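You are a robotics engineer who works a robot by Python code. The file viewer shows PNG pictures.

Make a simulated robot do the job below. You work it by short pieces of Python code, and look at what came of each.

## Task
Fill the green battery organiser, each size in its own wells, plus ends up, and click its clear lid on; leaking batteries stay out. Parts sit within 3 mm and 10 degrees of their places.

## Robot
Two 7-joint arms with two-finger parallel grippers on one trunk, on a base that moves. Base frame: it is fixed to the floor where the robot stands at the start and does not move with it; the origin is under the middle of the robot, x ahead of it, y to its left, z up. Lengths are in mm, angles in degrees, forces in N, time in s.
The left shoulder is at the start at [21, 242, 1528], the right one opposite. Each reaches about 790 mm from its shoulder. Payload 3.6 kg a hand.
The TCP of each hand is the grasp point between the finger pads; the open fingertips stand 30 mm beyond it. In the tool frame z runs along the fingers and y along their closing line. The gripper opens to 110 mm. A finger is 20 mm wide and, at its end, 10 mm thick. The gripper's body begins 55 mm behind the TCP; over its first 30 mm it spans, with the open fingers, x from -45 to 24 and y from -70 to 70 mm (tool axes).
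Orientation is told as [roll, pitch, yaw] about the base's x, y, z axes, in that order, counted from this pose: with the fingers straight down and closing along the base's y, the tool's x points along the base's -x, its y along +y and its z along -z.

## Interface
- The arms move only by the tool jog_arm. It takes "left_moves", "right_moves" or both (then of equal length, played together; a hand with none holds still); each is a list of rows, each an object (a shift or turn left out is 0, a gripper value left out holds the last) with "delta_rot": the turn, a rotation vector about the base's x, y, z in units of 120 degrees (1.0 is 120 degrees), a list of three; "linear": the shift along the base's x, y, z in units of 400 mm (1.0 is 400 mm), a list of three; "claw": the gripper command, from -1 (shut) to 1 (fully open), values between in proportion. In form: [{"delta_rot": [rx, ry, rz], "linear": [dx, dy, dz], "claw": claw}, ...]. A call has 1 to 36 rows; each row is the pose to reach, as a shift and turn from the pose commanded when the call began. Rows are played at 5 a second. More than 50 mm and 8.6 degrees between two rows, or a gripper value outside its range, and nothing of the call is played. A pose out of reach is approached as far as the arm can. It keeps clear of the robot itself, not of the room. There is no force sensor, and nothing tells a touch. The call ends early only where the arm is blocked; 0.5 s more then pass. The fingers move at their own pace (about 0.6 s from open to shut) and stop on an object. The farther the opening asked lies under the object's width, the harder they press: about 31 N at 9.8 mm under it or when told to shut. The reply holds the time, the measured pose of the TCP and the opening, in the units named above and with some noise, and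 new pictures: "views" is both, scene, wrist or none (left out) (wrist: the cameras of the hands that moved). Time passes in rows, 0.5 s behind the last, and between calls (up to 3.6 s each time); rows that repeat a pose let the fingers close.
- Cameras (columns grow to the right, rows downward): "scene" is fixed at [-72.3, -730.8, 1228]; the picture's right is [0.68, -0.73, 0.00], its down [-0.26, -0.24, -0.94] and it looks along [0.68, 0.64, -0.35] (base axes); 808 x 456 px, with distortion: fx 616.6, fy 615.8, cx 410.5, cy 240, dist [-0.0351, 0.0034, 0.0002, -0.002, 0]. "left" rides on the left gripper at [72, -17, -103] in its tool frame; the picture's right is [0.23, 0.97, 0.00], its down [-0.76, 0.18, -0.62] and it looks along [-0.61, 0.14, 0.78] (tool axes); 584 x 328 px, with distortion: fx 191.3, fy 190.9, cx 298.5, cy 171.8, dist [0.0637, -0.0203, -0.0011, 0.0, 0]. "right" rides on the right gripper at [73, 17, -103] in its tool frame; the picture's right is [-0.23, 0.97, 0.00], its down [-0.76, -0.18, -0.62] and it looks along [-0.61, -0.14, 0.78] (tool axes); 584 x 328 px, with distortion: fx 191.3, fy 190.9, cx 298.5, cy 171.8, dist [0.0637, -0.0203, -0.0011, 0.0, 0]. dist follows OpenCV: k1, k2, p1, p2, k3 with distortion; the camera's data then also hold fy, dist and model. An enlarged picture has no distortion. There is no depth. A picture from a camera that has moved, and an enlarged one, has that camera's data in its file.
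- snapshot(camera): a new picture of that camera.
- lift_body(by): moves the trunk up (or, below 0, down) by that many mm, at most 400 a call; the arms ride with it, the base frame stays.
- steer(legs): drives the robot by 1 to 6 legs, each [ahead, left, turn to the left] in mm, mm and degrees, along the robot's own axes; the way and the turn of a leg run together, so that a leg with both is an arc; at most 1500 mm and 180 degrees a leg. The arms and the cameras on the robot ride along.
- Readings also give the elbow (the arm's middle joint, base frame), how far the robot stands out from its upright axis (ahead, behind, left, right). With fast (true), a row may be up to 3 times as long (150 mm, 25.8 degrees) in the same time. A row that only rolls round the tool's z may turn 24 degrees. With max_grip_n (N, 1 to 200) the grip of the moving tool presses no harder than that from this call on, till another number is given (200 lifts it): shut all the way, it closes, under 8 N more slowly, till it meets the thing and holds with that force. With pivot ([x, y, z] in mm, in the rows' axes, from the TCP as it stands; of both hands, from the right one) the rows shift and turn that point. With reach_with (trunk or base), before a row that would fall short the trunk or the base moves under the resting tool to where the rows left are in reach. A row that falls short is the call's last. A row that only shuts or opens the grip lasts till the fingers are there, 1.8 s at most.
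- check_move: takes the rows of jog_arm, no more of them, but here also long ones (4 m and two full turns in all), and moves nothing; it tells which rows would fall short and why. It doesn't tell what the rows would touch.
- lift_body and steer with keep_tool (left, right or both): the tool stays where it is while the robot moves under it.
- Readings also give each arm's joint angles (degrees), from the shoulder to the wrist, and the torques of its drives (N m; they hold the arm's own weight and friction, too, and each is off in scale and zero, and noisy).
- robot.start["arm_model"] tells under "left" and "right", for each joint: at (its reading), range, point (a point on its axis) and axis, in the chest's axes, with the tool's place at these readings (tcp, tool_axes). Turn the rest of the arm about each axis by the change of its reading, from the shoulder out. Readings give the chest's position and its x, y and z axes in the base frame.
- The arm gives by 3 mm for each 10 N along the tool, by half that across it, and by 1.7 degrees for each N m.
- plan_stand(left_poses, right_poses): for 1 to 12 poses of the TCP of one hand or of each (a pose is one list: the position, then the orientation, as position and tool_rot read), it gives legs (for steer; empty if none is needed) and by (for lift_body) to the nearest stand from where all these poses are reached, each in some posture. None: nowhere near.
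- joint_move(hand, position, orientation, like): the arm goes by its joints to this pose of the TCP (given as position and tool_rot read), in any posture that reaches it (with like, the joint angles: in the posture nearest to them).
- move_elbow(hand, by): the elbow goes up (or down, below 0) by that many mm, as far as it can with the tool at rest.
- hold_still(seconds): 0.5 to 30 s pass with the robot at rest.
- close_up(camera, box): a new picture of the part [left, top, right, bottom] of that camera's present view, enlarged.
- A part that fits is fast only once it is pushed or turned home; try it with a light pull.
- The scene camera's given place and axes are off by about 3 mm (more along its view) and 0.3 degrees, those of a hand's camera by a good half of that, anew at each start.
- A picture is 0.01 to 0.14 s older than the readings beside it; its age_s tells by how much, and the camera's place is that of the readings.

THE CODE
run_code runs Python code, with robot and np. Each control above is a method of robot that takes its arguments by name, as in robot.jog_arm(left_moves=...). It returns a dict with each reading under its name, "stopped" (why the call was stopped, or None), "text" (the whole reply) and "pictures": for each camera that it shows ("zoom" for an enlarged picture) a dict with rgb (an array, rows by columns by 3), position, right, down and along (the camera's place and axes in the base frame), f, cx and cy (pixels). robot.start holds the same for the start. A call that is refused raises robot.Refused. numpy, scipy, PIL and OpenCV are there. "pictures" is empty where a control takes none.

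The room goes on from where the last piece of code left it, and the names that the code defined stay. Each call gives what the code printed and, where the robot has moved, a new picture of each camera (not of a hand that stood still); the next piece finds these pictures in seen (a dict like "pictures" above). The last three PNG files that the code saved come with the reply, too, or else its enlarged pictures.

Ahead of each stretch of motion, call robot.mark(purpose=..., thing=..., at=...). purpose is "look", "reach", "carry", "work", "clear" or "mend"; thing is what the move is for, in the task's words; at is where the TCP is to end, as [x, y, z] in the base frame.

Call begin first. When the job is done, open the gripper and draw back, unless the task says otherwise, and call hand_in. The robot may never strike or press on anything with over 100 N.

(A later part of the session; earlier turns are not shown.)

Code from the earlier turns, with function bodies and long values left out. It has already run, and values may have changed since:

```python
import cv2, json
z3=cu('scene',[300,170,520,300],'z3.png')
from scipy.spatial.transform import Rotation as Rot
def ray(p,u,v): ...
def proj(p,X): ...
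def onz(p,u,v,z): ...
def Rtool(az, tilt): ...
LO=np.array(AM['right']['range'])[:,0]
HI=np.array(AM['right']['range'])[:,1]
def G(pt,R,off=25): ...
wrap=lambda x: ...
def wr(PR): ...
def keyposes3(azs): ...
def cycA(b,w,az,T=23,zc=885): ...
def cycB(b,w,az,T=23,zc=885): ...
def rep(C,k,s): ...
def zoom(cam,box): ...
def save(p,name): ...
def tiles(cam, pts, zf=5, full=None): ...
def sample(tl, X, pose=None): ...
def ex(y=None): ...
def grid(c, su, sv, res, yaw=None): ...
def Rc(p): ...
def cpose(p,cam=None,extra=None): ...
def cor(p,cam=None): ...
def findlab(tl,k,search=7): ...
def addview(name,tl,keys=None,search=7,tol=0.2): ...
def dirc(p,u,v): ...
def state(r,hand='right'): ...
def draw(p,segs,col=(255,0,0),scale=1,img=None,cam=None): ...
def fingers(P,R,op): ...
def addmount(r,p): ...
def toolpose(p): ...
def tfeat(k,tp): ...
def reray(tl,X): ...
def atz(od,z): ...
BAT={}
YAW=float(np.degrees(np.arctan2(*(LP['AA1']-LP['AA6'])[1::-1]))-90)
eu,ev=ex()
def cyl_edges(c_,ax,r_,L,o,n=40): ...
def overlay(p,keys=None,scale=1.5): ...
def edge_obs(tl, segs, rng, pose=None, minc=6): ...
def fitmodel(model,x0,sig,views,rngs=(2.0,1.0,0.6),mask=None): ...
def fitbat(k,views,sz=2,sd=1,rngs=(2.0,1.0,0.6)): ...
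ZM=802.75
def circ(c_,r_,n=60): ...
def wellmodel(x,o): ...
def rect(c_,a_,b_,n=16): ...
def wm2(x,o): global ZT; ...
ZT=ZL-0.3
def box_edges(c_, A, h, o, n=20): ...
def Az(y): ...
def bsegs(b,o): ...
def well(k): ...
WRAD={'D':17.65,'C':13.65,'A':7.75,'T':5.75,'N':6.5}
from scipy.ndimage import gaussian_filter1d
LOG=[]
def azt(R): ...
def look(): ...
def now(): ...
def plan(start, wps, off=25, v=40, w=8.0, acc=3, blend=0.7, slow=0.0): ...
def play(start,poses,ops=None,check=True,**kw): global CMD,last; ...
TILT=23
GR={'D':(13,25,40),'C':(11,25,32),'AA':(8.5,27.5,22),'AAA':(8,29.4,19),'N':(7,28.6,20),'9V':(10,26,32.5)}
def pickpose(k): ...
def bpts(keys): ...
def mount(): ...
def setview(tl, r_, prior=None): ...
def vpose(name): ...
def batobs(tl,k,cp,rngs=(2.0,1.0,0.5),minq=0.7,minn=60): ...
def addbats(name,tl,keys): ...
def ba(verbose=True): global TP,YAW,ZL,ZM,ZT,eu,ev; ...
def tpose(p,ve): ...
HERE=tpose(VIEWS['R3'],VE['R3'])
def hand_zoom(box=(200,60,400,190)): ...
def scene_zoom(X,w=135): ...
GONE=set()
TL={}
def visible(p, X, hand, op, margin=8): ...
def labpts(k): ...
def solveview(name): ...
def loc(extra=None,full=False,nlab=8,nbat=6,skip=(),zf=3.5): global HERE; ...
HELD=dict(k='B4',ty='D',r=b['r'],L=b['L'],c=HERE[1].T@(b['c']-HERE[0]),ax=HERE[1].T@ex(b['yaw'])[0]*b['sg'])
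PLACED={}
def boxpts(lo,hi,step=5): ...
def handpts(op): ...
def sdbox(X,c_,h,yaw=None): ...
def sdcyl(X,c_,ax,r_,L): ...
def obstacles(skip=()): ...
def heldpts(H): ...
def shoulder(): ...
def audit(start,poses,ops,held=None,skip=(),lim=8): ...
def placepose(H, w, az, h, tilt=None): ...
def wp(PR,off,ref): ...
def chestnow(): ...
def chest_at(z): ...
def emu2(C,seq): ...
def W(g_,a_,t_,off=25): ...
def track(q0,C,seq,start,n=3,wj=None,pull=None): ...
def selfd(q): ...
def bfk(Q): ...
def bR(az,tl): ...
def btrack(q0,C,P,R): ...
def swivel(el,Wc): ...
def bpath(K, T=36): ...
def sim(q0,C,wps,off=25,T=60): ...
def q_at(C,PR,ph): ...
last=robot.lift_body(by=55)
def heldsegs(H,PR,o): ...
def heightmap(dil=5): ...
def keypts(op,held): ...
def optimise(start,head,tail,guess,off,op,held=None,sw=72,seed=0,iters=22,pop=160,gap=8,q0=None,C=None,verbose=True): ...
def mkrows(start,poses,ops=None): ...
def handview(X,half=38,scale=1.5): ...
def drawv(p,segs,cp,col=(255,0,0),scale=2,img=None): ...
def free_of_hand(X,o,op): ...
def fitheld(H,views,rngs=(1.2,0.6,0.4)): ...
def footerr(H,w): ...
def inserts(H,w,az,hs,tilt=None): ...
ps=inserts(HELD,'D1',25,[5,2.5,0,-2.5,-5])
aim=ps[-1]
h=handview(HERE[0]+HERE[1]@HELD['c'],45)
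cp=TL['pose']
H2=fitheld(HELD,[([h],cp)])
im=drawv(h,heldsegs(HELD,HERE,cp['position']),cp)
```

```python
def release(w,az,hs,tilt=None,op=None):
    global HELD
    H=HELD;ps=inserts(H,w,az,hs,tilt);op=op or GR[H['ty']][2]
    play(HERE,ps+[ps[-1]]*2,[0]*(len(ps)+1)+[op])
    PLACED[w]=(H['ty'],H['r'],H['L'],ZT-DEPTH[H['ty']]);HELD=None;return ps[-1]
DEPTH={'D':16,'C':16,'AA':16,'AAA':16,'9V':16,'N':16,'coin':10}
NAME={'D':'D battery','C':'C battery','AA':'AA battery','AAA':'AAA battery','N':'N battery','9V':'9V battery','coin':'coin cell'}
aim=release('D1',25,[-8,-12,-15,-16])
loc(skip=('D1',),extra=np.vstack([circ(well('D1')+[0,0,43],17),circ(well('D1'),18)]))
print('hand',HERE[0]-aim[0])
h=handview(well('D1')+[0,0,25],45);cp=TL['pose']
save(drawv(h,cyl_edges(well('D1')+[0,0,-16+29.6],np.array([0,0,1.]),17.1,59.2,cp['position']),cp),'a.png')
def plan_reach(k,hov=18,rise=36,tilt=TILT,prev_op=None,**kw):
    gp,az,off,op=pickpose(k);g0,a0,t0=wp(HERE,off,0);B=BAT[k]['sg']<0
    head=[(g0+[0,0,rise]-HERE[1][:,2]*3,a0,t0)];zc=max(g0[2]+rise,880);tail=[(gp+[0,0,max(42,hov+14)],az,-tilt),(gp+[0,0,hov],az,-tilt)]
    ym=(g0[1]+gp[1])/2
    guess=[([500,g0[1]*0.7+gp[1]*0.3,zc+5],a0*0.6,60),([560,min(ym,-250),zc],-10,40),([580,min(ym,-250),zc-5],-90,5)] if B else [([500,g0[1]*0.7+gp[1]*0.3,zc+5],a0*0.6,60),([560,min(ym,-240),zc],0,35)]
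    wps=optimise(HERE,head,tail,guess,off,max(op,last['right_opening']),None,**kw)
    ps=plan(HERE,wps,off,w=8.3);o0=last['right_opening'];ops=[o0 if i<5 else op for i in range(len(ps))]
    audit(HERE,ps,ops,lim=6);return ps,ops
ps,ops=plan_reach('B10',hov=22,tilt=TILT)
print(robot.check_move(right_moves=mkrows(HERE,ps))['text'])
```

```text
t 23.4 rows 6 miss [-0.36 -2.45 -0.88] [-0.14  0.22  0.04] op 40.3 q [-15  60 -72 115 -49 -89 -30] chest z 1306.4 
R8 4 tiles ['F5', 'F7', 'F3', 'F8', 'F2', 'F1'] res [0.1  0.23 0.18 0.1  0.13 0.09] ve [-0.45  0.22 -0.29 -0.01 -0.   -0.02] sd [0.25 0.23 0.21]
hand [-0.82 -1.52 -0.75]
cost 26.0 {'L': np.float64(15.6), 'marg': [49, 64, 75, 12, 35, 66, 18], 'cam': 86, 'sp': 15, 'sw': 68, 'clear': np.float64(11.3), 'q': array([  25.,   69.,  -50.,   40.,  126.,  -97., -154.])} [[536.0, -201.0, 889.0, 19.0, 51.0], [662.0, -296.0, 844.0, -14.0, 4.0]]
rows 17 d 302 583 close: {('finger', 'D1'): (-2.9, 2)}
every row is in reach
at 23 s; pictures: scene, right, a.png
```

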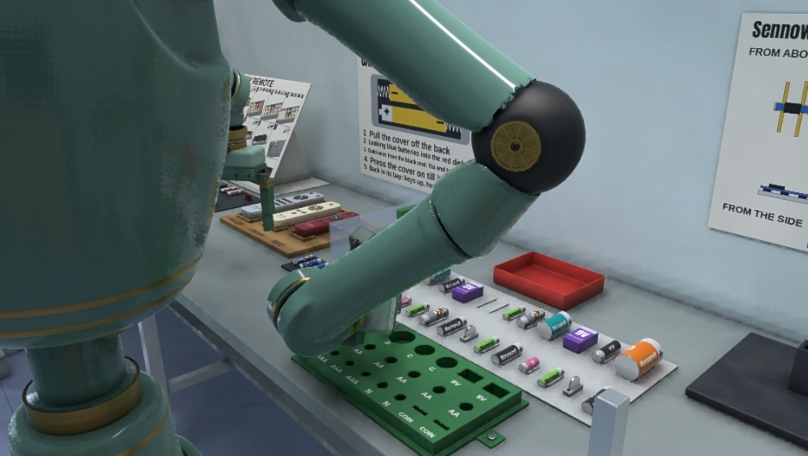

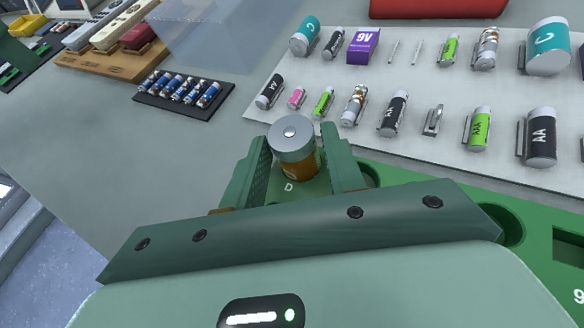

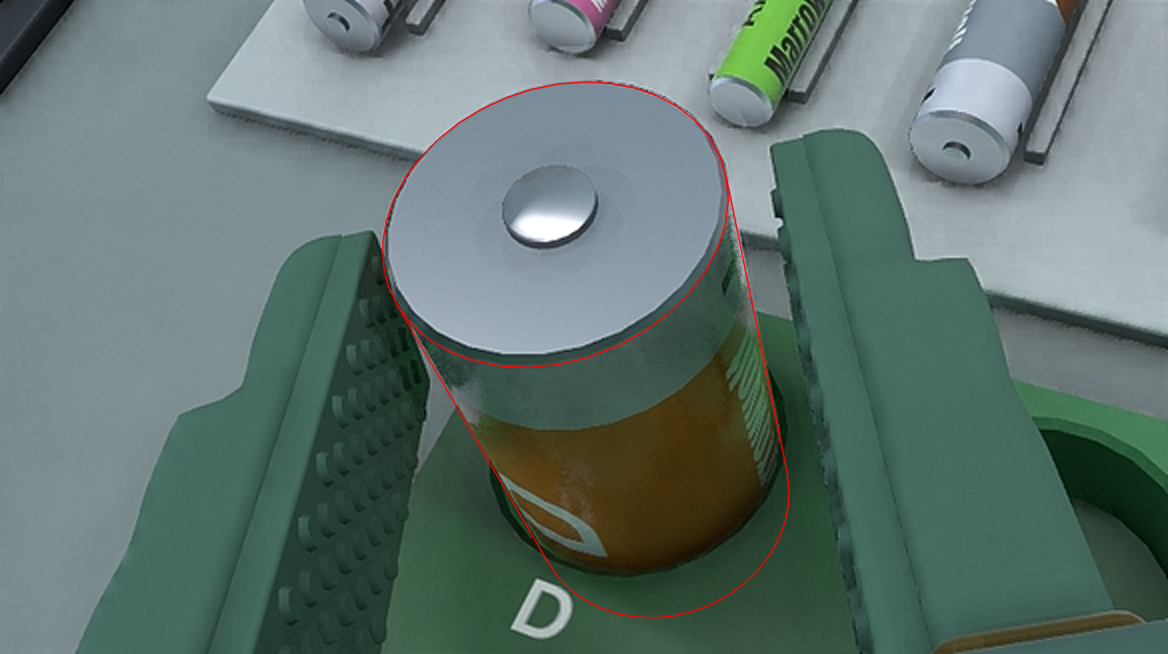

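```python
def plan(start,wps,off=25,v=42,w=8.2,blend=0.6,sh=1,st=1,acc=2):
    # wps: (grasp point, az, tilt); the first sh and last st legs are slow (near things); corners are rounded
    P0,R0_=start;a0,t0=azt(R0_);a0=wps[0][1]+wrap(a0-wps[0][1]);ev_=Rot.from_matrix(R0_@Rtool(a0,t0).T).as_rotvec()
    K=np.array([np.r_[P0+off*R0_[:,2],a0,t0]]+[np.r_[g_,a_,t_] for g_,a_,t_ in wps]);m_=len(K)-1
    def P_(k,f=0): R=Rot.from_rotvec(ev_*f).as_matrix()@Rtool(k[3],k[4]);return k[:3]-off*R[:,2],R
    def cost(k0,k1):
        (p0,r0),(p1,r1)=P_(k0),P_(k1);return max(np.linalg.norm(p1-p0)/v,np.degrees(np.arccos(np.clip((np.trace(r1@r0.T)-1)/2,-1,1)))/w,1e-4)
    fac=np.array([2.6 if (i<sh or i>=m_-st) else 1 for i in range(m_)])
    L=np.r_[0,np.cumsum(fac*[sum(cost(a_+(b_-a_)*i/6,a_+(b_-a_)*(i+1)/6) for i in range(6)) for a_,b_ in zip(K[:-1],K[1:])])]
    n=max(int(L[-1]/0.08),12);s=np.linspace(0,L[-1],n);D=np.stack([np.interp(s,L,K[:,j]) for j in range(5)],1);F=fac[np.clip(np.searchsorted(L,s)-1,0,m_-1)].astype(float)
    if len(K)>2:
        sg=blend/(s[1]-s[0]);pad=min(int(4*sg)+1,n-2)
        Dp=np.vstack([2*D[0]-D[pad:0:-1],D,2*D[-1]-D[-2:-pad-2:-1]]);D=gaussian_filter1d(Dp,sg,axis=0,mode='nearest')[pad:pad+n];D[0]=K[0];D[-1]=K[-1]
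    c=np.r_[0,np.cumsum([max(cost(D[i],D[i+1]),0.85*(s[1]-s[0])) for i in range(n-1)])];tot=c[-1]
    N=max(int(np.ceil(tot)),1)
    while True:
        i=np.arange(N)+0.5;vel=np.minimum(1,np.minimum(i/acc+0.3,(N-i)/acc+0.15))
        if vel.sum()>=tot: break
        N+=1
    sc_=np.cumsum(vel)/vel.sum()*tot
    return [P_(np.array([np.interp(x,c,D[:,j]) for j in range(5)]),1-x/tot) for x in sc_]
def optimise(start,head,tail,guess,off,op,held=None,sw=72,seed=0,iters=24,pop=160,gap=6,q0=None,C=None,verbose=True):
    C=C or chestnow();q0=last['right_joint angles'] if q0 is None else q0;Hm=heightmap();kp=keypts(op,held);rng=np.random.default_rng(seed)
    V=lambda ws:np.array([np.r_[w_[0],w_[1],w_[2]] for w_ in ws]).reshape(-1,5)
    k0=V([wp(start,off,(head+guess)[0][1])]+head);k1=V(tail);mu=V(guess);sd=np.tile([18,25,10,14,9.],(len(mu),1))
    def cost(Z,detail=False):
        n=len(Z);K=np.concatenate([np.tile(k0,(n,1,1)),Z,np.tile(k1,(n,1,1))],1);T=44
        D,L=bpath(K,T);R=bR(D[...,3],D[...,4]);P=D[...,:3]-off*R[...,2];Q,err,dc,el,Wc=btrack(q0,C,P,R)
        mg=np.minimum(Q-LO,HI-Q);mg[...,3]+=6;cj=(np.maximum(0,20-mg)**2).max(1).sum(1)*0.03+np.maximum(0,30-np.abs(Q[...,5])).max(1)**2*0.02
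        cc=np.maximum(0,66-dc.min(1))**2*0.02;sp=np.abs(np.diff(Q,axis=1)).max((1,2))*T/L;cs=np.maximum(0,sp-14)**2*0.08
        s_=swivel(el,Wc);cw=((s_[:,-1]-sw)/14)**2+np.maximum(0,s_.max(1)-95)**2*0.004
        D2,_=bpath(np.concatenate([np.tile(k0[-1:],(n,1,1)),Z,np.tile(k1[:1],(n,1,1))],1),50);R2=bR(D2[...,3],D2[...,4]);X=(D2[...,:3]-off*R2[...,2])[:,:,None]+kp@R2.transpose(0,1,3,2)
        cl=(X[...,2]-Hm[np.clip(((X[...,0]-150)/2+.5).astype(int),0,399),np.clip(((X[...,1]+750)/2+.5).astype(int),0,549)]).min(2)
        de=np.minimum(np.linalg.norm(D2[...,:3]-k0[-1,:3],axis=2),np.linalg.norm(D2[...,:3]-k1[0,:3],axis=2))
        ch=np.minimum(np.maximum(0,np.minimum(gap+de/4,20)-cl)[:,1:-1],40);ch=ch.max(1)*0.6+ch.mean(1)*3
        dd=np.diff(K,axis=1)/[40,40,40,8,8];u=dd/(np.linalg.norm(dd,axis=2,keepdims=True)+1e-6);turn=(1-(u[:,1:]*u[:,:-1]).sum(2)).sum(1)
        way=np.linalg.norm(np.diff(P,axis=1),axis=2).sum(1)/40
        if detail: return dict(L=float(L[0].round(1)),marg=np.minimum(Q-LO,HI-Q)[0].min(0).astype(int).tolist(),cam=int(dc.min()),sp=int(sp[0]),sw=int(s_[0,-1]),clear=float(cl[0,1:-1].min().round(1)),q=Q[0,-1].round(0).astype(int).tolist())
        return L+way+turn*0.8+cj+cc+cs+cw+ch+np.minimum(err.max(1),0.5)*40
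    best=(cost(mu[None])[0],mu)
    for it in range(iters):
        Z=mu+sd*rng.standard_normal((pop,)+mu.shape);Z[0]=best[1];c_=np.nan_to_num(cost(Z),nan=1e9);i=np.argsort(c_)[:pop//7]
        if c_[i[0]]<best[0]: best=(c_[i[0]],Z[i[0]])
        sd=0.55*sd+0.45*np.sqrt(((Z[i]-mu)**2).mean(0));mu=Z[i].mean(0)
    info=cost(best[1][None],True)
    if verbose: print('cost',round(best[0],1),info,best[1].round(0).astype(int).tolist())
    return head+[(z[:3],z[3],z[4]) for z in best[1]]+tail
ps,ops=plan_reach('B10',hov=20,rise=42)
print(np.array([p[0] for p in ps]).round(0).tolist())
print(robot.check_move(right_moves=mkrows(HERE,ps))['text'])
```

```text
cost 50.0 {'L': 17.3, 'marg': [35, 47, 75, 4, 43, 48, 21], 'cam': 67, 'sp': 26, 'sw': 49, 'clear': 18.5, 'q': [16, 64, -25, 40, 113, -106, -150]} [[497, -290, 918, -13, 58], [582, -278, 894, -8, 15]]
rows 20 d 265 584 close: {('finger', 'D1'): (1.9, 2), ('finger', 'B10'): (6.0, 20)}
[[434.0, -189.0, 871.0], [433.0, -189.0, 889.0], [435.0, -196.0, 904.0], [443.0, -215.0, 912.0], [452.0, -234.0, 917.0], [461.0, -253.0, 923.0], [471.0, -273.0, 928.0], [487.0, -283.0, 930.0], [505.0, -283.0, 929.0], [523.0, -281.0, 927.0], [542.0, -280.0, 924.0], [560.0, -279.0, 921.0], [577.0, -292.0, 917.0], [590.0, -327.0, 912.0], [601.0, -365.0, 906.0], [612.0, -403.0, 900.0], [623.0, -441.0, 894.0], [633.0, -476.0, 885.0], [637.0, -486.0, 871.0], [637.0, -487.0, 864.0]]
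every row is in reach
at 23 s; pictures: scene
```

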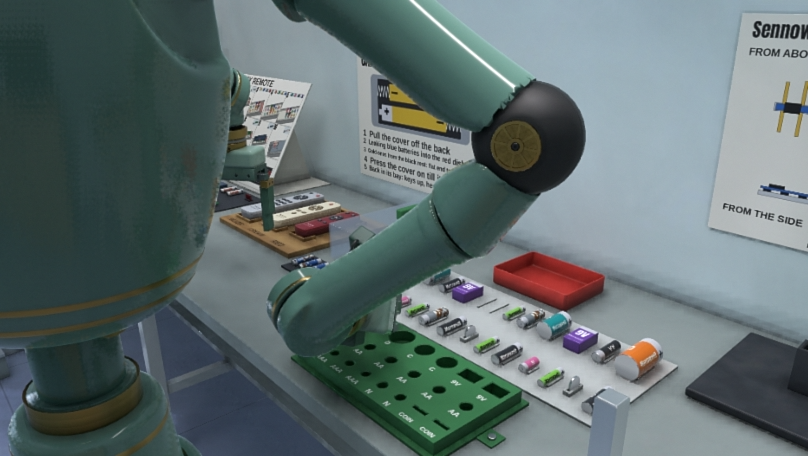

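```python
import io,contextlib
def best_of(start,head,tail,guesses,off,op,held=None,n=2,**kw):
    out=[]
    for g_ in guesses:
        for seed in range(n):
            f=io.StringIO()
            with contextlib.redirect_stdout(f): w_=optimise(start,head,tail,g_,off,op,held,seed=seed,iters=32,**kw)
            out.append((float(f.getvalue().split()[1]),f.getvalue().strip(),w_))
    out.sort(key=lambda x:x[0]);print([o[0] for o in out],out[0][1]);return out[0][2]
def plan_reach(k,hov=18,rise=40,tilt=TILT,**kw):
    gp,az,off,op=pickpose(k);g0,a0,t0=wp(HERE,off,0);B=BAT[k]['sg']<0
    head=[(g0+[0,0,rise]-HERE[1][:,2]*2,a0,t0)];zc=max(g0[2]+rise,880);tail=[(gp+[0,0,max(42,hov+14)],az,-tilt),(gp+[0,0,hov],az,-tilt)]
    ym=(g0[1]+gp[1])/2;y1=g0[1]*0.7+gp[1]*0.3
    if B: gs=[[([490,y1,zc+8],a0*0.7,56),([560,min(ym,-250),zc],-10,40),([580,ym,zc-5],-90,5)],[([490,y1-40,zc+8],a0*0.5,54),([550,ym-30,zc],-40,25),([570,ym,zc-5],-110,0)]]
    else: gs=[[([490,y1,zc+8],a0*0.7,56),([550,min(ym,-240),zc],5,38),([590,ym*0.4+gp[1]*0.6,zc-10],0,5)],[([480,y1-40,zc+10],a0,50),([560,ym-30,zc],10,20)]]
    wps=best_of(HERE,head,tail,gs,off,max(op,last['right_opening']),None,**kw)
    ps=plan(HERE,wps,off);o0=last['right_opening'];ops=[o0 if i<5 else op for i in range(len(ps))]
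    audit(HERE,ps,ops,lim=6);return ps,ops
ps,ops=plan_reach('B10',hov=20)
print(np.array([p[0] for p in ps]).round(0).astype(int).tolist())
print(robot.check_move(right_moves=mkrows(HERE,ps))['text'])
```

```text
[45.7, 47.0, 47.7, 48.4] cost 45.7 {'L': 16.3, 'marg': [49, 40, 75, 11, 51, 66, 132], 'cam': 86, 'sp': 17, 'sw': 68, 'clear': 16.8, 'q': [26, 69, -51, 40, -113, 97, -33]} [[490, -264, 906, 29, 49], [538, -321, 883, 33, 32], [605, -490, 867, 29, 6]]
rows 19 d 300 584 close: {('finger', 'D1'): (1.4, 2), ('finger', 'B10'): (6.0, 19)}
[[434, -188, 871], [434, -190, 889], [441, -205, 904], [457, -239, 914], [476, -271, 918], [498, -298, 914], [522, -327, 907], [541, -361, 902], [558, -397, 900], [575, -432, 897], [592, -468, 894], [605, -488, 892], [612, -488, 891], [618, -487, 890], [624, -487, 889], [630, -487, 887], [635, -487, 883], [637, -487, 871], [637, -487, 864]]
every row is in reach
at 23 s; pictures: scene
```

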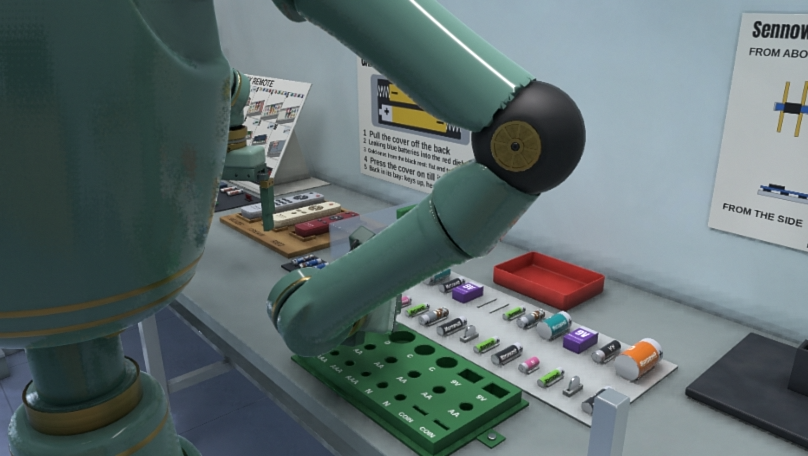

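```python
def optimise(start,head,tail,guess,off,op,held=None,sw=70,seed=0,iters=24,pop=160,gap=6,q0=None,C=None,verbose=True):
    C=C or chestnow();q0=last['right_joint angles'] if q0 is None else q0;Hm=heightmap();kp=keypts(op,held);rng=np.random.default_rng(seed)
    V=lambda ws:np.array([np.r_[w_[0],w_[1],w_[2]] for w_ in ws]).reshape(-1,5)
    k0=V([wp(start,off,(head+guess)[0][1])]+head);k1=V(tail);mu=V(guess);sd=np.tile([22,30,12,14,10.],(len(mu),1))
    def cost(Z,detail=False):
        n=len(Z);K=np.concatenate([np.tile(k0,(n,1,1)),Z,np.tile(k1,(n,1,1))],1);T=44
        D,L=bpath(K,T);R=bR(D[...,3],D[...,4]);P=D[...,:3]-off*R[...,2];Q,err,dc,el,Wc=btrack(q0,C,P,R)
        mg=np.minimum(Q-LO,HI-Q);mg[...,3]+=7;cj=(np.maximum(0,18-mg)**2).max(1).sum(1)*0.04+np.maximum(0,30+Q[...,5]).max(1)**2*0.04
        cc=np.maximum(0,66-dc.min(1))**2*0.02;sp=np.abs(np.diff(Q,axis=1)).max(2)*T/L[:,None];cs=(np.maximum(0,sp-15)/15).sum(1)*L/T*1.5;sp=sp.max(1)
        s_=swivel(el,Wc);cw=((s_[:,-1]-sw)/16)**2+np.maximum(0,s_.max(1)-95)**2*0.004
        D2,_=bpath(np.concatenate([np.tile(k0[-1:],(n,1,1)),Z,np.tile(k1[:1],(n,1,1))],1),50);R2=bR(D2[...,3],D2[...,4]);X=(D2[...,:3]-off*R2[...,2])[:,:,None]+kp@R2.transpose(0,1,3,2)
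        cl=(X[...,2]-Hm[np.clip(((X[...,0]-150)/2+.5).astype(int),0,399),np.clip(((X[...,1]+750)/2+.5).astype(int),0,549)]).min(2)
        de=np.minimum(np.linalg.norm(D2[...,:3]-k0[-1,:3],axis=2),np.linalg.norm(D2[...,:3]-k1[0,:3],axis=2))
        ch=np.minimum(np.maximum(0,np.minimum(gap+de/5,17)-cl)[:,1:-1],40);ch=ch.max(1)*0.6+ch.mean(1)*3
        dd=np.diff(K,axis=1)/[40,40,40,8,8];u=dd/(np.linalg.norm(dd,axis=2,keepdims=True)+1e-6);turn=(1-(u[:,1:]*u[:,:-1]).sum(2)).sum(1)
        way=np.linalg.norm(np.diff(P,axis=1),axis=2).sum(1)/40
        if detail: return dict(parts=[round(float(x[0]),1) for x in (L,way,turn,cj,cc,cs,cw,ch)],marg=np.minimum(Q-LO,HI-Q)[0].min(0).astype(int).tolist(),cam=int(dc.min()),sp=int(sp[0]),sw=int(s_[0,-1]),clear=float(cl[0,1:-1].min().round(1)),q=Q[0,-1].round(0).astype(int).tolist())
        return L+way+turn*0.8+cj+cc+cs+cw+ch+np.minimum(err.max(1),0.5)*40
    best=(cost(mu[None])[0],mu)
    for it in range(iters):
        Z=mu+sd*rng.standard_normal((pop,)+mu.shape);Z[0]=best[1];c_=np.nan_to_num(cost(Z),nan=1e9);i=np.argsort(c_)[:pop//7]
        if c_[i[0]]<best[0]: best=(c_[i[0]],Z[i[0]])
        sd=0.55*sd+0.45*np.sqrt(((Z[i]-mu)**2).mean(0));mu=Z[i].mean(0)
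    info=cost(best[1][None],True)
    if verbose: print('cost',round(best[0],1),info,best[1].round(0).astype(int).tolist())
    return head+[(z[:3],z[3],z[4]) for z in best[1]]+tail
ps,ops=plan_reach('B10',hov=20)
print(np.array([p[0] for p in ps]).round(0).astype(int).tolist())
print(robot.check_move(right_moves=mkrows(HERE,ps))['text'])
Q=track(last['right_joint angles'],chestnow(),ps,HERE);print(Q.round(0))
```

```text
[29.7, 39.1, 41.0, 45.7] cost 29.7 {'parts': [14.5, 11.7, 2.3, 0.0, 0.0, 1.2, 0.0, 0.0], 'marg': [49, 58, 75, 11, 35, 66, 18], 'cam': 86, 'sp': 22, 'sw': 67, 'clear': 14.8, 'q': [25, 69, -49, 40, 125, -97, -154]} [[537, -201, 891, 19, 48], [582, -242, 879, 8, 24], [610, -317, 861, -3, 3]]
rows 17 d 294 584 close: {('finger', 'D1'): (1.6, 2), ('finger', 'B10'): (6.0, 17)}
[[434, -188, 872], [435, -189, 890], [451, -193, 902], [484, -200, 906], [515, -208, 907], [535, -218, 906], [551, -229, 905], [567, -242, 902], [581, -262, 898], [594, -287, 893], [606, -316, 888], [615, -355, 887], [622, -396, 887], [629, -436, 886], [635, -474, 883], [637, -486, 871], [637, -487, 864]]
every row is in reach
[[ -15.   61.  -72.  117.  -48.  -90.  -31.]
 [ -16.   64.  -71.  122.  -47.  -91.  -32.]
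 [ -15.   68.  -70.  127.  -41.  -89.  -35.]
 [ -11.   73.  -66.  131.  -27.  -83.  -40.]
 [  -6.   78.  -63.  133.  -13.  -77.  -45.]
 [  -2.   82.  -60.  133.    1.  -71.  -51.]
 [   2.   84.  -58.  131.   15.  -66.  -58.]
 [   6.   86.  -56.  128.   31.  -61.  -67.]
 [   9.   87.  -55.  123.   46.  -56.  -78.]
 [  10.   88.  -54.  116.   63.  -54.  -91.]
 [  12.   88.  -53.  107.   81.  -54. -106.]
 [  12.   88.  -52.   97.   99.  -58. -122.]
 [  13.   87.  -52.   86.  113.  -65. -134.]
 [  15.   83.  -51.   72.  123.  -77. -143.]
 [  20.   76.  -49.   54.  128.  -92. -149.]
 [  24.   70.  -49.   43.  126.  -97. -152.]
 [  25.   69.  -49.   40.  125.  -97. -154.]]
at 23 s; pictures: scene
```

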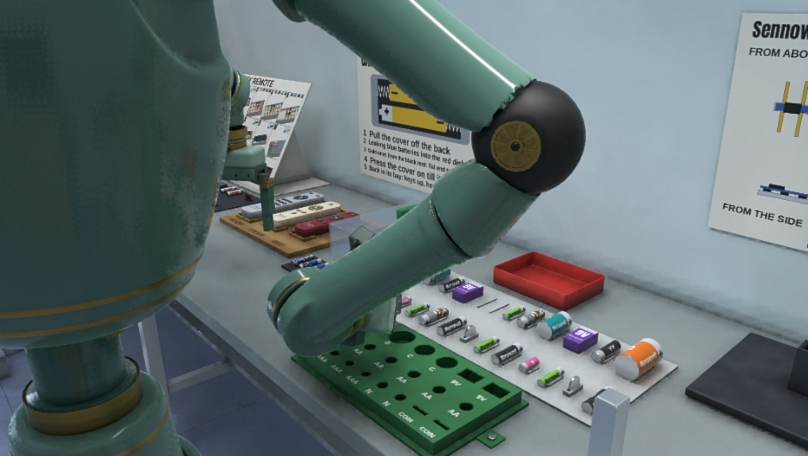

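```python
def do_reach(k,ps,ops,full=False):
    robot.mark(purpose='reach',thing=NAME[BAT[k]['ty']],at=(ps[-1][0]).tolist())
    play(HERE,ps,ops);aim=ps[-1]
    loc(full=full,extra=np.vstack(bsegs(BAT[k],look()['position']))[::3])
    print('hand-aim',HERE[0]-aim[0],Rot.from_matrix(HERE[1]@aim[1].T).as_rotvec(degrees=True))
    cp=TL['pose'];h=handview(BAT[k]['c'],45);a=scene_zoom(BAT[k]['c']+[0,0,10]);op=last['right_opening']
    i1=drawv(h,bsegs(BAT[k],cp['position'])+fingers(*HERE,op+1),cp,scale=1.384);i2=draw(a,bsegs(BAT[k],cpose(a)['position'])+fingers(*HERE,op+1))
    save(np.vstack([i1[:,:808],i2[:,:i1.shape[1]]]),'a.png')
do_reach('B10',ps,ops,True)
```

```text
t 28.0 rows 17 miss [ 1.82  0.19 -0.74] [ 0.01 -0.31  0.  ] op 40.3 q [  24   68  -47   39  124  -98 -154] chest z 1306.4 
scene [ 1.38 -0.75 -1.27  0.3  -0.06  0.23] sd [0.81 0.54 1.05 0.03 0.06 0.03]
right [ 2.37 -0.05  2.49  0.11  0.14 -0.1 ] sd [0.11 0.27 0.39 0.05 0.05 0.04]
ZL,ZM [820.7  803.41] D1 [ 431.52 -174.46  820.7 ] yaw -5.68 sd [0.43 0.43 0.34 0.29] tool [ 23.57 -63.86  25.31  46.1   55.93   9.74  30.19]
R2 4 rms 0.06 max 0.07 [ 0.49 -0.04 -0.49  0.01  0.03  0.  ]
R3 4 rms 0.05 max 0.06 [ 0.26  0.38 -0.17 -0.01  0.01  0.01]
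R4 4 rms 0.08 max 0.11 [-0.1  -0.19  0.85  0.    0.02 -0.05]
R5 6 rms 0.06 max 0.1 [-0.64  0.12  0.33 -0.01  0.   -0.04]
R6 6 rms 0.08 max 0.13 [ 0.3  -0.27  0.37  0.01  0.01  0.01]
R9 6 rms 0.08 max 0.12 [-0.11  0.34  0.13  0.01  0.    0.05]
R9 3 tiles ['B10', 'B7', 'F12', 'B5', 'F7', 'F5'] res [0.18 0.02 0.1  0.12 0.11 0.1 ] ve [-0.11  0.34  0.13  0.01  0.    0.05] sd [0.22 0.23 0.26]
hand-aim [ 1.66  0.06 -0.3 ] [-0.01 -0.3   0.02]
at 28 s; pictures: scene, right, a.png
```

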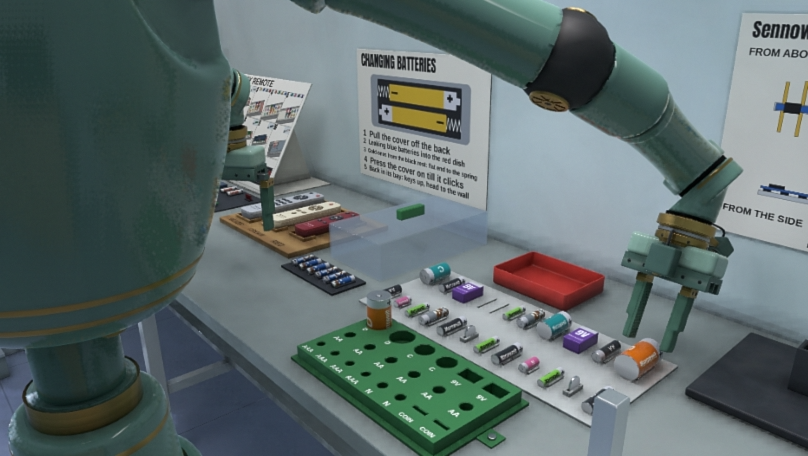

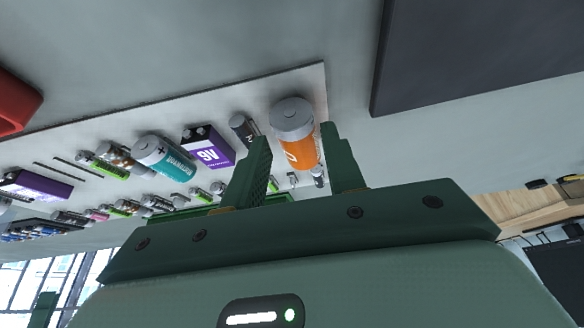

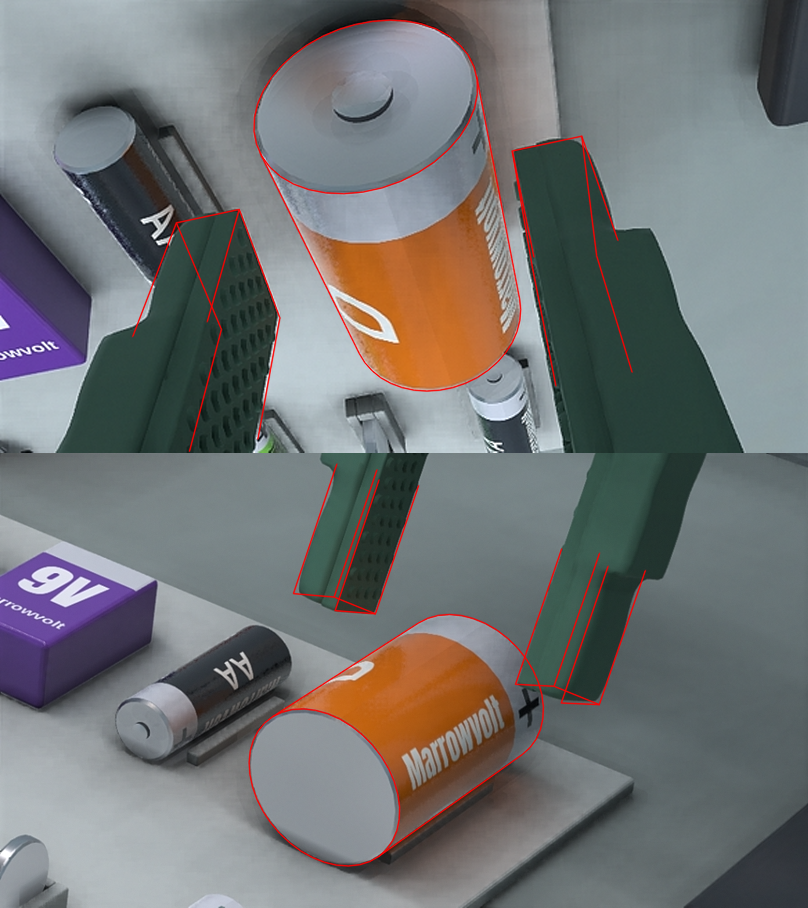

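```python
def do_grasp(k,tilt=TILT,dz=0):
    global HELD
    gp,az,off,op=pickpose(k);b=BAT[k];aim=G(gp+[0,0,dz],Rtool(az,-tilt),off);h=HERE[0][2]-aim[0][2]
    ps=[(aim[0]+[0,0,h*f],aim[1]) for f in (0.72,0.38,0.12,0)]
    robot.mark(purpose='reach',thing=NAME[b['ty']],at=aim[0].tolist())
    play(HERE,ps+[aim]*2,[op]*5+[0]);GONE.add(k)
    loc(extra=np.vstack(bsegs(b,look()['position']))[::3])
    print('hand-aim',HERE[0]-aim[0],Rot.from_matrix(HERE[1]@aim[1].T).as_rotvec(degrees=True))
    HELD=dict(k=k,ty=b['ty'],r=b['r'],L=b['L'],c=HERE[1].T@(b['c']-HERE[0]),ax=HERE[1].T@ex(b['yaw'])[0]*b['sg'],tilt=tilt)
    if b['ty']=='9V': HELD['h']=b['h']
    print('in hand',HELD['c'],HELD['ax']);HELD['c'][1]=0;HELD['ax'][1]=0;HELD['ax']/=np.linalg.norm(HELD['ax'])
    cp=TL['pose'];h=handview(b['c'],40);a=scene_zoom(b['c']+[0,0,10]);op=2*b['r']
    i1=drawv(h,heldsegs(HELD,HERE,cp['position']),cp,scale=1.384);i2=draw(a,heldsegs(HELD,HERE,cpose(a)['position'])+fingers(*HERE,op))
    save(np.vstack([i1[:,:808],i2[:,:i1.shape[1]]]),'a.png')
def plan_carry(w,az,hov=6,lift=None,**kw):
    H=HELD;off=GR[H['ty']][1];B=BAT[H['k']]['sg']<0;g0,a0,t0=wp(HERE,off,-180 if B else 0)
    hv=wp(placepose(H,w,az,hov),off,0);lift=lift or max(25,848+H['r']*0.6-g0[2])
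    tail=[(hv[0]+[0,0,10],hv[1],hv[2]),hv];head=[(g0+[0,0,lift],a0,t0)];zc=max(hv[0][2]+15,880)
    ym=(g0[1]+hv[0][1])/2;y1=hv[0][1]*0.75+g0[1]*0.25;x1=hv[0][0]+70
    if B: gs=[[([580,ym,zc-5],-85,8),([565,min(ym,-250),zc],-10,40),([x1,y1,zc+5],az*0.7,57)],[([570,ym,zc-5],-110,0),([555,ym-30,zc],-30,30),([x1,y1-20,zc+5],az*0.5,56)]]
    else: gs=[[([600,ym*0.6+g0[1]*0.4,zc-12],-3,3),([580,min(ym,-240),zc],8,26),([x1+10,y1,zc+5],az*0.7,52)],[([575,ym-20,zc],5,25),([x1,y1-20,zc+5],az*0.7,55)]]
    wps=best_of(HERE,head,tail,gs,off,2*H['r'],H,**{'sw':78,**kw})
    ps=plan(HERE,wps,off);audit(HERE,ps,2*H['r'],H,lim=5.5)
    print('insertion:',end=' ');audit(ps[-1],inserts(H,w,az,[0,-8,-DEPTH[H['ty']]]),GR[H['ty']][2],lim=6)
    print(robot.check_move(right_moves=mkrows(HERE,ps[:36]))['text']);return ps
do_grasp('B10')
ps=plan_carry('D2',38)
```

```text
t 29.7 rows 6 miss [ 0.1  -0.01  0.29] [-0.35  0.03 -0.1 ] op 33.2 q [  28   63  -48   31  121  -98 -158] chest z 1306.4 
R10 3 tiles ['B7', 'B5', 'F2', 'F1'] res [0.24 0.28 0.26 0.18] ve [-0.72 -0.31 -0.05  0.04  0.13 -0.02] sd [0.4  0.25 0.49]
hand-aim [0.85 0.32 0.58] [-0.41 -0.03  0.06]
in hand [-15.84   0.21  32.32] [ 0.92  0.   -0.39]
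[30.6, 30.7, 31.2, 31.2] cost 30.6 {'parts': [15.7, 10.5, 2.4, 0.6, 0.0, 1.1, 0.2, 0.0], 'marg': [48, 56, 72, 10, 37, 65, 14], 'cam': 87, 'sp': 18, 'sw': 85, 'clear': 16.4, 'q': [-18, 74, -75, 115, -64, -83, -20]} [[629, -416, 863, -8, -16], [566, -269, 881, 0, 8], [535, -229, 892, 26, 48]]
rows 18 d 293 593 close: {('held', 'table'): (3.4, 1)}
insertion: rows 3 d 373 394 close: {}
every row is in reach
at 30 s; pictures: scene, right, a.png
```

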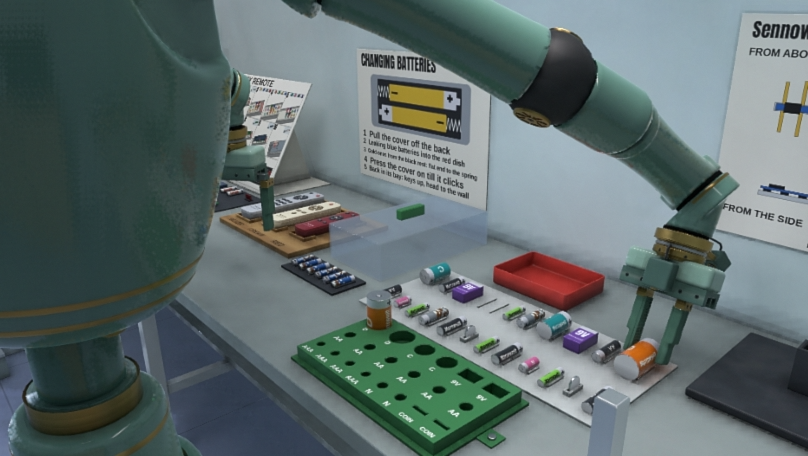

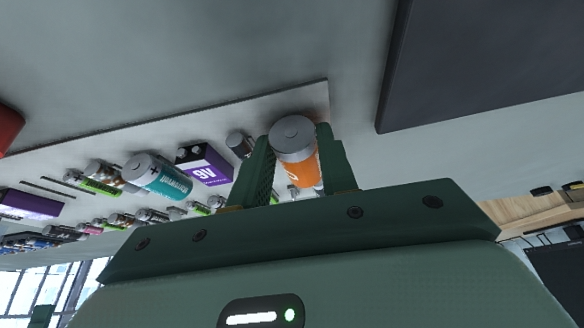

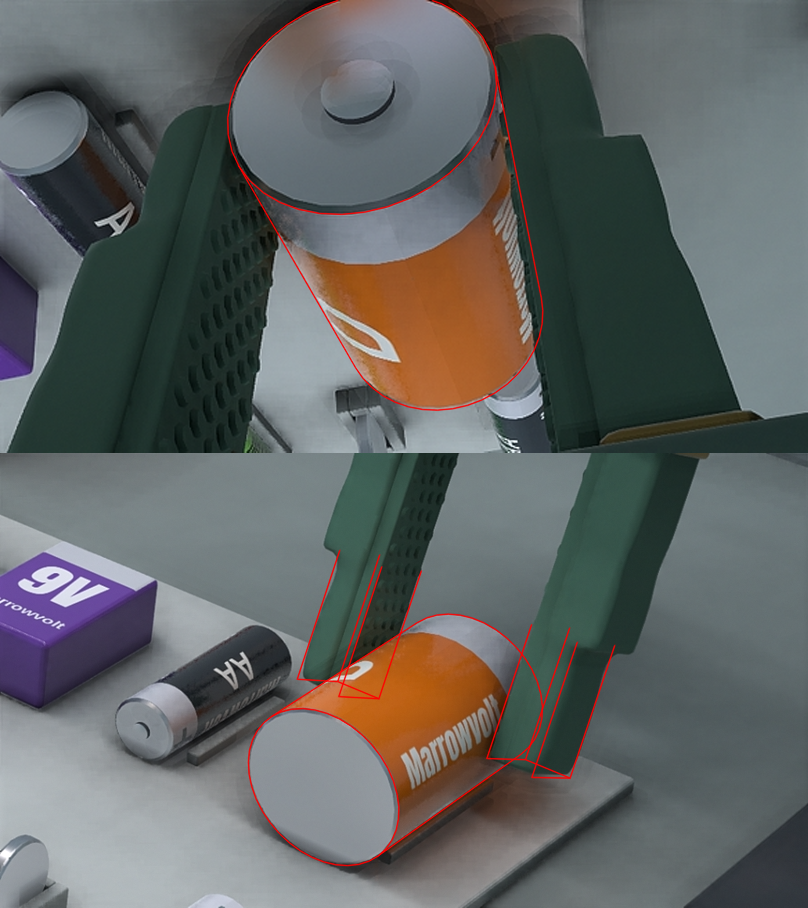

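```python
def wellsegs(w):
    if w[0]=='V': return rect(well(w),eu*10.4,ev*14.9)
    if w[0]=='K': return rect(well(w),eu*3.16,ev*11.6)
    return [circ(well(w),WRAD[w[0]]+1.06)]
def show_place(w,H,fit=True):
    cp=TL['pose'];h=handview(HERE[0]+HERE[1]@(H['c']-H['ax']*5),40 if H['r']>10 else 30);footerr(H,w)
    if fit:
        try: H2=fitheld(H,[([h],cp)]);footerr(H2,w);TL['H2']=H2
        except Exception as e: print('fit failed',e)
    s=808/584;i1=drawv(h,heldsegs(H,HERE,cp['position']),cp,scale=s);i1=drawv(h,wellsegs(w),cp,(0,255,255),scale=s,img=i1)
    a=scene_zoom(well(w)+[0,0,15]);i2=draw(a,heldsegs(H,HERE,cpose(a)['position']));i2=draw(a,wellsegs(w),(0,255,255),img=i2)
    save(np.vstack([i1[:,:808],i2[:,:i1.shape[1]]]),'a.png');TL['h']=h;TL['a']=a
def do_carry(w,ps,full=False):
    H=HELD;robot.mark(purpose='carry',thing=NAME[H['ty']],at=ps[-1][0].tolist())
    if len(ps)>36: raise RuntimeError('long')
    play(HERE,ps,None,check=False);aim=ps[-1]
    loc(extra=aim[0]+heldpts(H)@aim[1].T,full=full,skip=(w,)+tuple(PLACED))
    print('hand-aim',HERE[0]-aim[0],Rot.from_matrix(HERE[1]@aim[1].T).as_rotvec(degrees=True));show_place(w,H)
do_carry('D2',ps,True)
```

```text
t 33.6 rows 18 miss [ 0.43 -0.2  -3.64] [-0.01  0.28  0.28] op 33.2 q [-15  74 -78 114 -64 -83 -19] chest z 1308.1 
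scene [ 1.35 -0.67 -1.43  0.3  -0.06  0.23] sd [0.78 0.53 1.04 0.03 0.05 0.03]
right [ 2.35 -0.11  2.43  0.1   0.16 -0.09] sd [0.11 0.26 0.38 0.05 0.04 0.04]
ZL,ZM [820.63 803.34] D1 [ 431.4  -174.41  820.63] yaw -5.67 sd [0.4  0.39 0.32 0.28] tool [ 23.64 -63.87  25.32  46.11  55.95   9.75  30.2 ]
R3 4 rms 0.04 max 0.06 [ 0.28  0.37 -0.2  -0.01  0.01  0.01]
R4 4 rms 0.07 max 0.1 [-0.05 -0.23  0.86  0.    0.02 -0.05]
R5 6 rms 0.06 max 0.11 [-0.6   0.1   0.33 -0.01  0.   -0.04]
R6 6 rms 0.09 max 0.13 [ 0.19 -0.13  0.41  0.01  0.    0.  ]
R9 6 rms 0.09 max 0.12 [-0.17  0.36  0.17  0.01  0.01  0.04]
R11 6 rms 0.14 max 0.22 [ 0.43 -0.23 -0.16  0.01  0.01  0.05]
R11 4 tiles ['F7', 'F5', 'F3', 'F2', 'B7', 'B5'] res [0.11 0.27 0.14 0.09 0.23 0.18] ve [ 0.43 -0.23 -0.16  0.01  0.01  0.05] sd [0.26 0.25 0.26]
hand-aim [-0.06 -0.07 -1.44] [0.03 0.28 0.22]
foot-well [-0.28 -0.02  4.55] axis [ 0.28 -0.03]
held fit (n,y,axis,pitch,yaw) [ 0.67  0.   -0.41  0.29 -0.02] (90, 0.93)
foot-well [0.43 0.52 4.14] axis [ 0.04 -0.2 ]
at 34 s; pictures: scene, right, a.png
```

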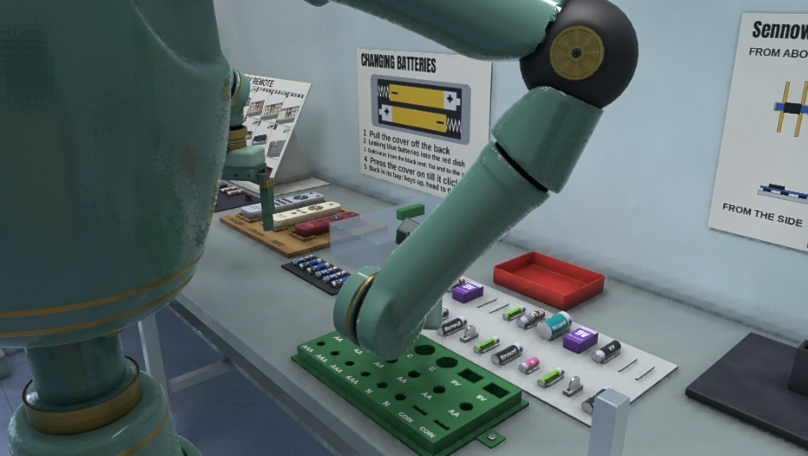

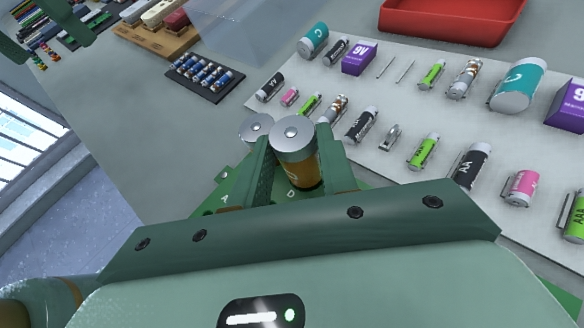

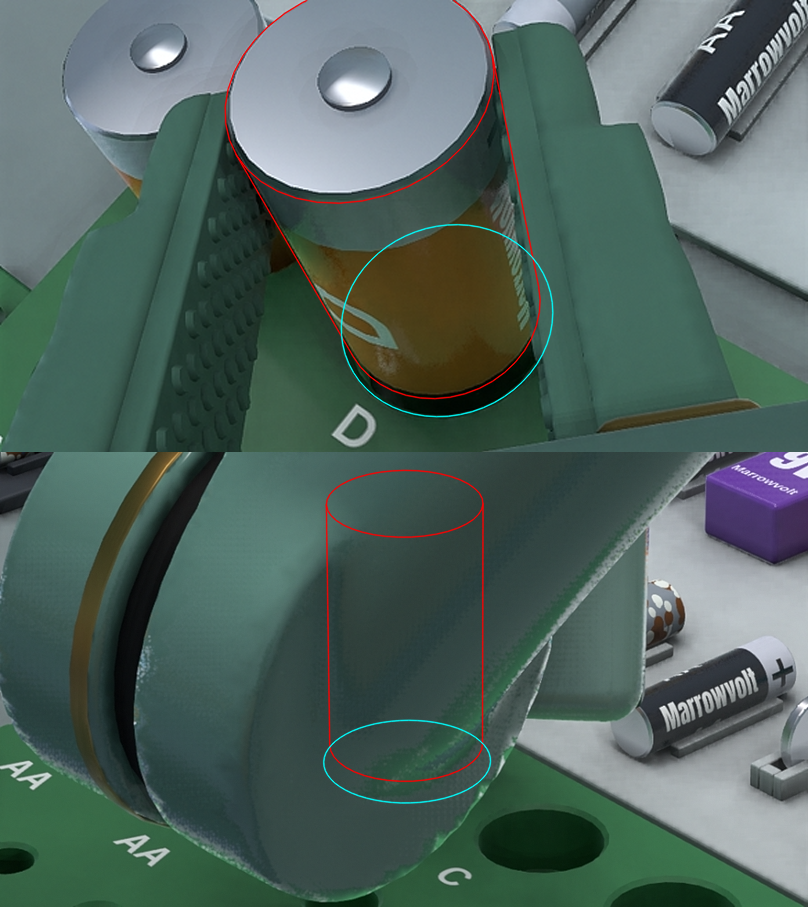

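```python
def blend(H,H2,f=0.5):
    a_=H['ax']*(1-f)+H2['ax']*f;return {**H,'c':H['c']*(1-f)+H2['c']*f,'ax':a_/np.linalg.norm(a_)}
def placedsegs(w,o):
    ty,r_,L,zb=PLACED[w];c_=np.r_[well(w)[:2],zb+L/2]
    if ty=='9V': return box_edges(c_,Az(YAW),np.array([8.5,13,L/2]),o)
    if ty=='coin': return cyl_edges(c_,eu,10,3.2,o)
    return cyl_edges(c_,np.array([0,0,1.]),r_,L,o)
def do_insert(w,az,f=0.5,depth=None,op=None):
    global HELD
    if f: HELD=blend(HELD,TL['H2'],f)
    H=HELD;d=depth or DEPTH[H['ty']]-0.3;P,R=HERE;h0=(P+R@(H['c']-H['ax']*H['L']/2))[2]-ZT
    hs=[min(h0-1.5,3.5),1.2,-1.2]+[x for x in (-4.5,-9,-13.3) if x>-d+1]+[-d]
    robot.mark(purpose='carry',thing=NAME[H['ty']],at=placepose(H,w,az,-d)[0].tolist())
    aim=release(w,az,hs,op=op)
    loc(skip=tuple(PLACED),extra=np.vstack(placedsegs(w,look()['position']))[::3])
    print('hand-aim',HERE[0]-aim[0],Rot.from_matrix(HERE[1]@aim[1].T).as_rotvec(degrees=True))
    cp=TL['pose'];h=handview(well(w)+[0,0,(H['L']-16)*0.6],42 if H['r']>10 else 32)
    save(drawv(h,placedsegs(w,cp['position']),cp,scale=1.4),'b.png')
do_insert('D2',38)
ps,ops=plan_reach('B1',hov=18)
print(robot.check_move(right_moves=mkrows(HERE,ps[:36]))['text'])
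```

```text
t 36.0 rows 9 miss [-0.38  0.18  0.63] [-0.04 -0.22  0.37] op 39.9 q [-14  70 -78 110 -65 -82 -18] chest z 1308.1 
R12 4 tiles ['F7', 'F5', 'F9', 'F3', 'F2', 'B7'] res [0.11 0.11 0.08 0.05 0.06 0.05] ve [ 0.41  0.55 -0.23 -0.03  0.02 -0.  ] sd [0.24 0.23 0.21]
hand-aim [-0.63  0.02  0.97] [-0.1  -0.18  0.35]
[43.3, 43.3, 43.4, 43.4] cost 43.3 {'parts': [32.2, 8.1, 2.3, 0.0, 0.0, 0.0, 0.5, 0.0], 'marg': [50, 62, 69, 10, 82, 66, 63], 'cam': 79, 'sp': 13, 'sw': 58, 'clear': 13.2, 'q': [15, 46, -41, 106, 47, -94, 107]} [[542, -239, 883, 7, 44], [543, -243, 880, -29, 19], [553, -223, 882, -144, -10]]
rows 35 d 289 407 close: {('finger', 'D2'): (2.3, 1), ('finger', 'B1'): (5.6, 35)}
every row is in reach
at 36 s; pictures: scene, right, b.png
```

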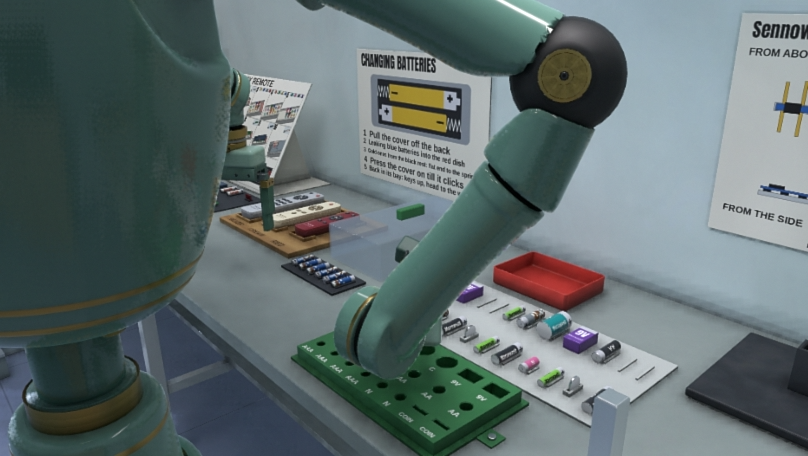

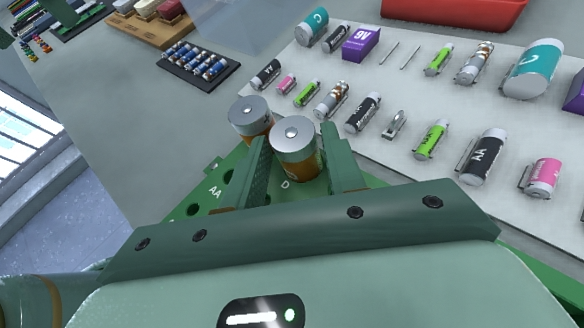

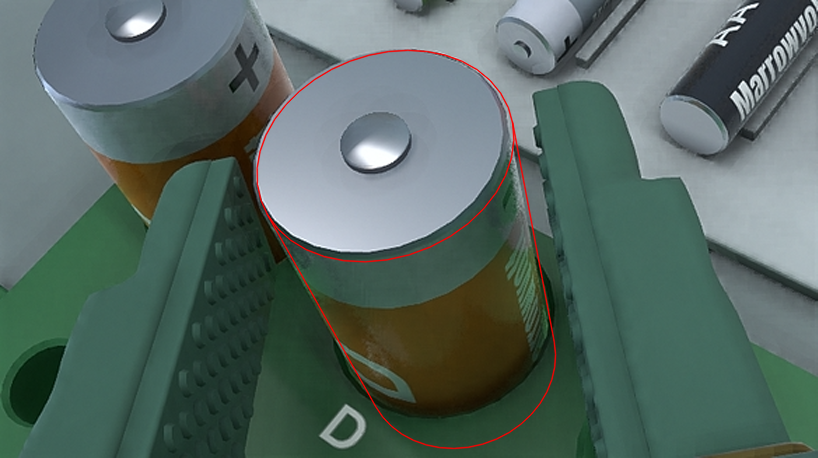

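```python
L1=zoom('scene',[320,190,455,266+14]);L2=zoom('scene',[390,185,525,261])
save(np.vstack([L1['rgb'],L2['rgb']]),'a.png')
q=cor(z3);ZTAB=ZM-3
for top,bot in (((123,188),(128,305)),((298,262),(303,388)),((675,145),(671,262))):
    b_=onz(q,*bot,ZTAB);o_,d_=ray(q,*top);t_=np.hypot(*(b_-o_)[:2])/np.hypot(*d_[:2]);print(b_,'h',(o_+d_*t_)[2]-ZTAB)
```

```text
[603.12 102.95 800.34] h 65.84613782329029
[590.72 -42.91 800.34] h 65.49022723058783
[850.23 -71.87 800.34] h 68.62877262930715
at 36 s; pictures: a.png
```

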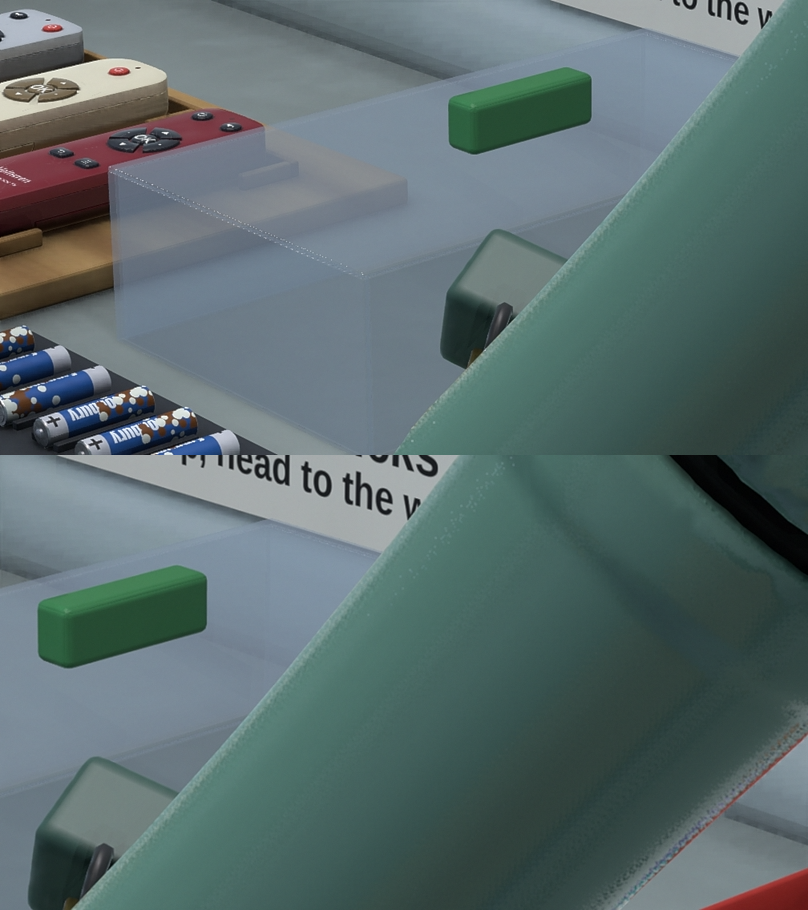

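```python
_obs0=obstacles
def obstacles(skip=()):
    O=_obs0(skip)
    if 'lid' in O: O['lid']=lambda X:np.minimum(sdbox(X,np.array([728,15,834.]),[137,77,34]),sdbox(X,np.array([728,15,878.]),[35,12,12]))
    return O
gp,az,off,op=pickpose('B1');audit(ps[-1],[G(gp,Rtool(az,-TILT),off)],op,lim=14)
do_reach('B1',ps,ops)
```

```text
rows 1 d 407 419 close: {('finger', 'B1'): (2.9, 1), ('finger', 'B2'): (7.8, 1), ('finger', 'table'): (4.5, 1), ('body', 'lid'): (12.3, 1)}
t 43.6 rows 35 miss [-0.28 -0.6   0.7 ] [ 0.09 -0.01  0.05] op 32.1 q [ 14  46 -40 106  47 -94 107] chest z 1308.1 
R13 2 tiles ['B1', 'B5', 'B7'] res [0.08 0.13 0.15] ve [-0.18  0.05  0.22 -0.    0.   -0.03] sd [0.24 0.23 0.31]
hand-aim [ 0.45 -0.02  0.32] [ 0.06 -0.06  0.12]
at 44 s; pictures: scene, right, a.png
```

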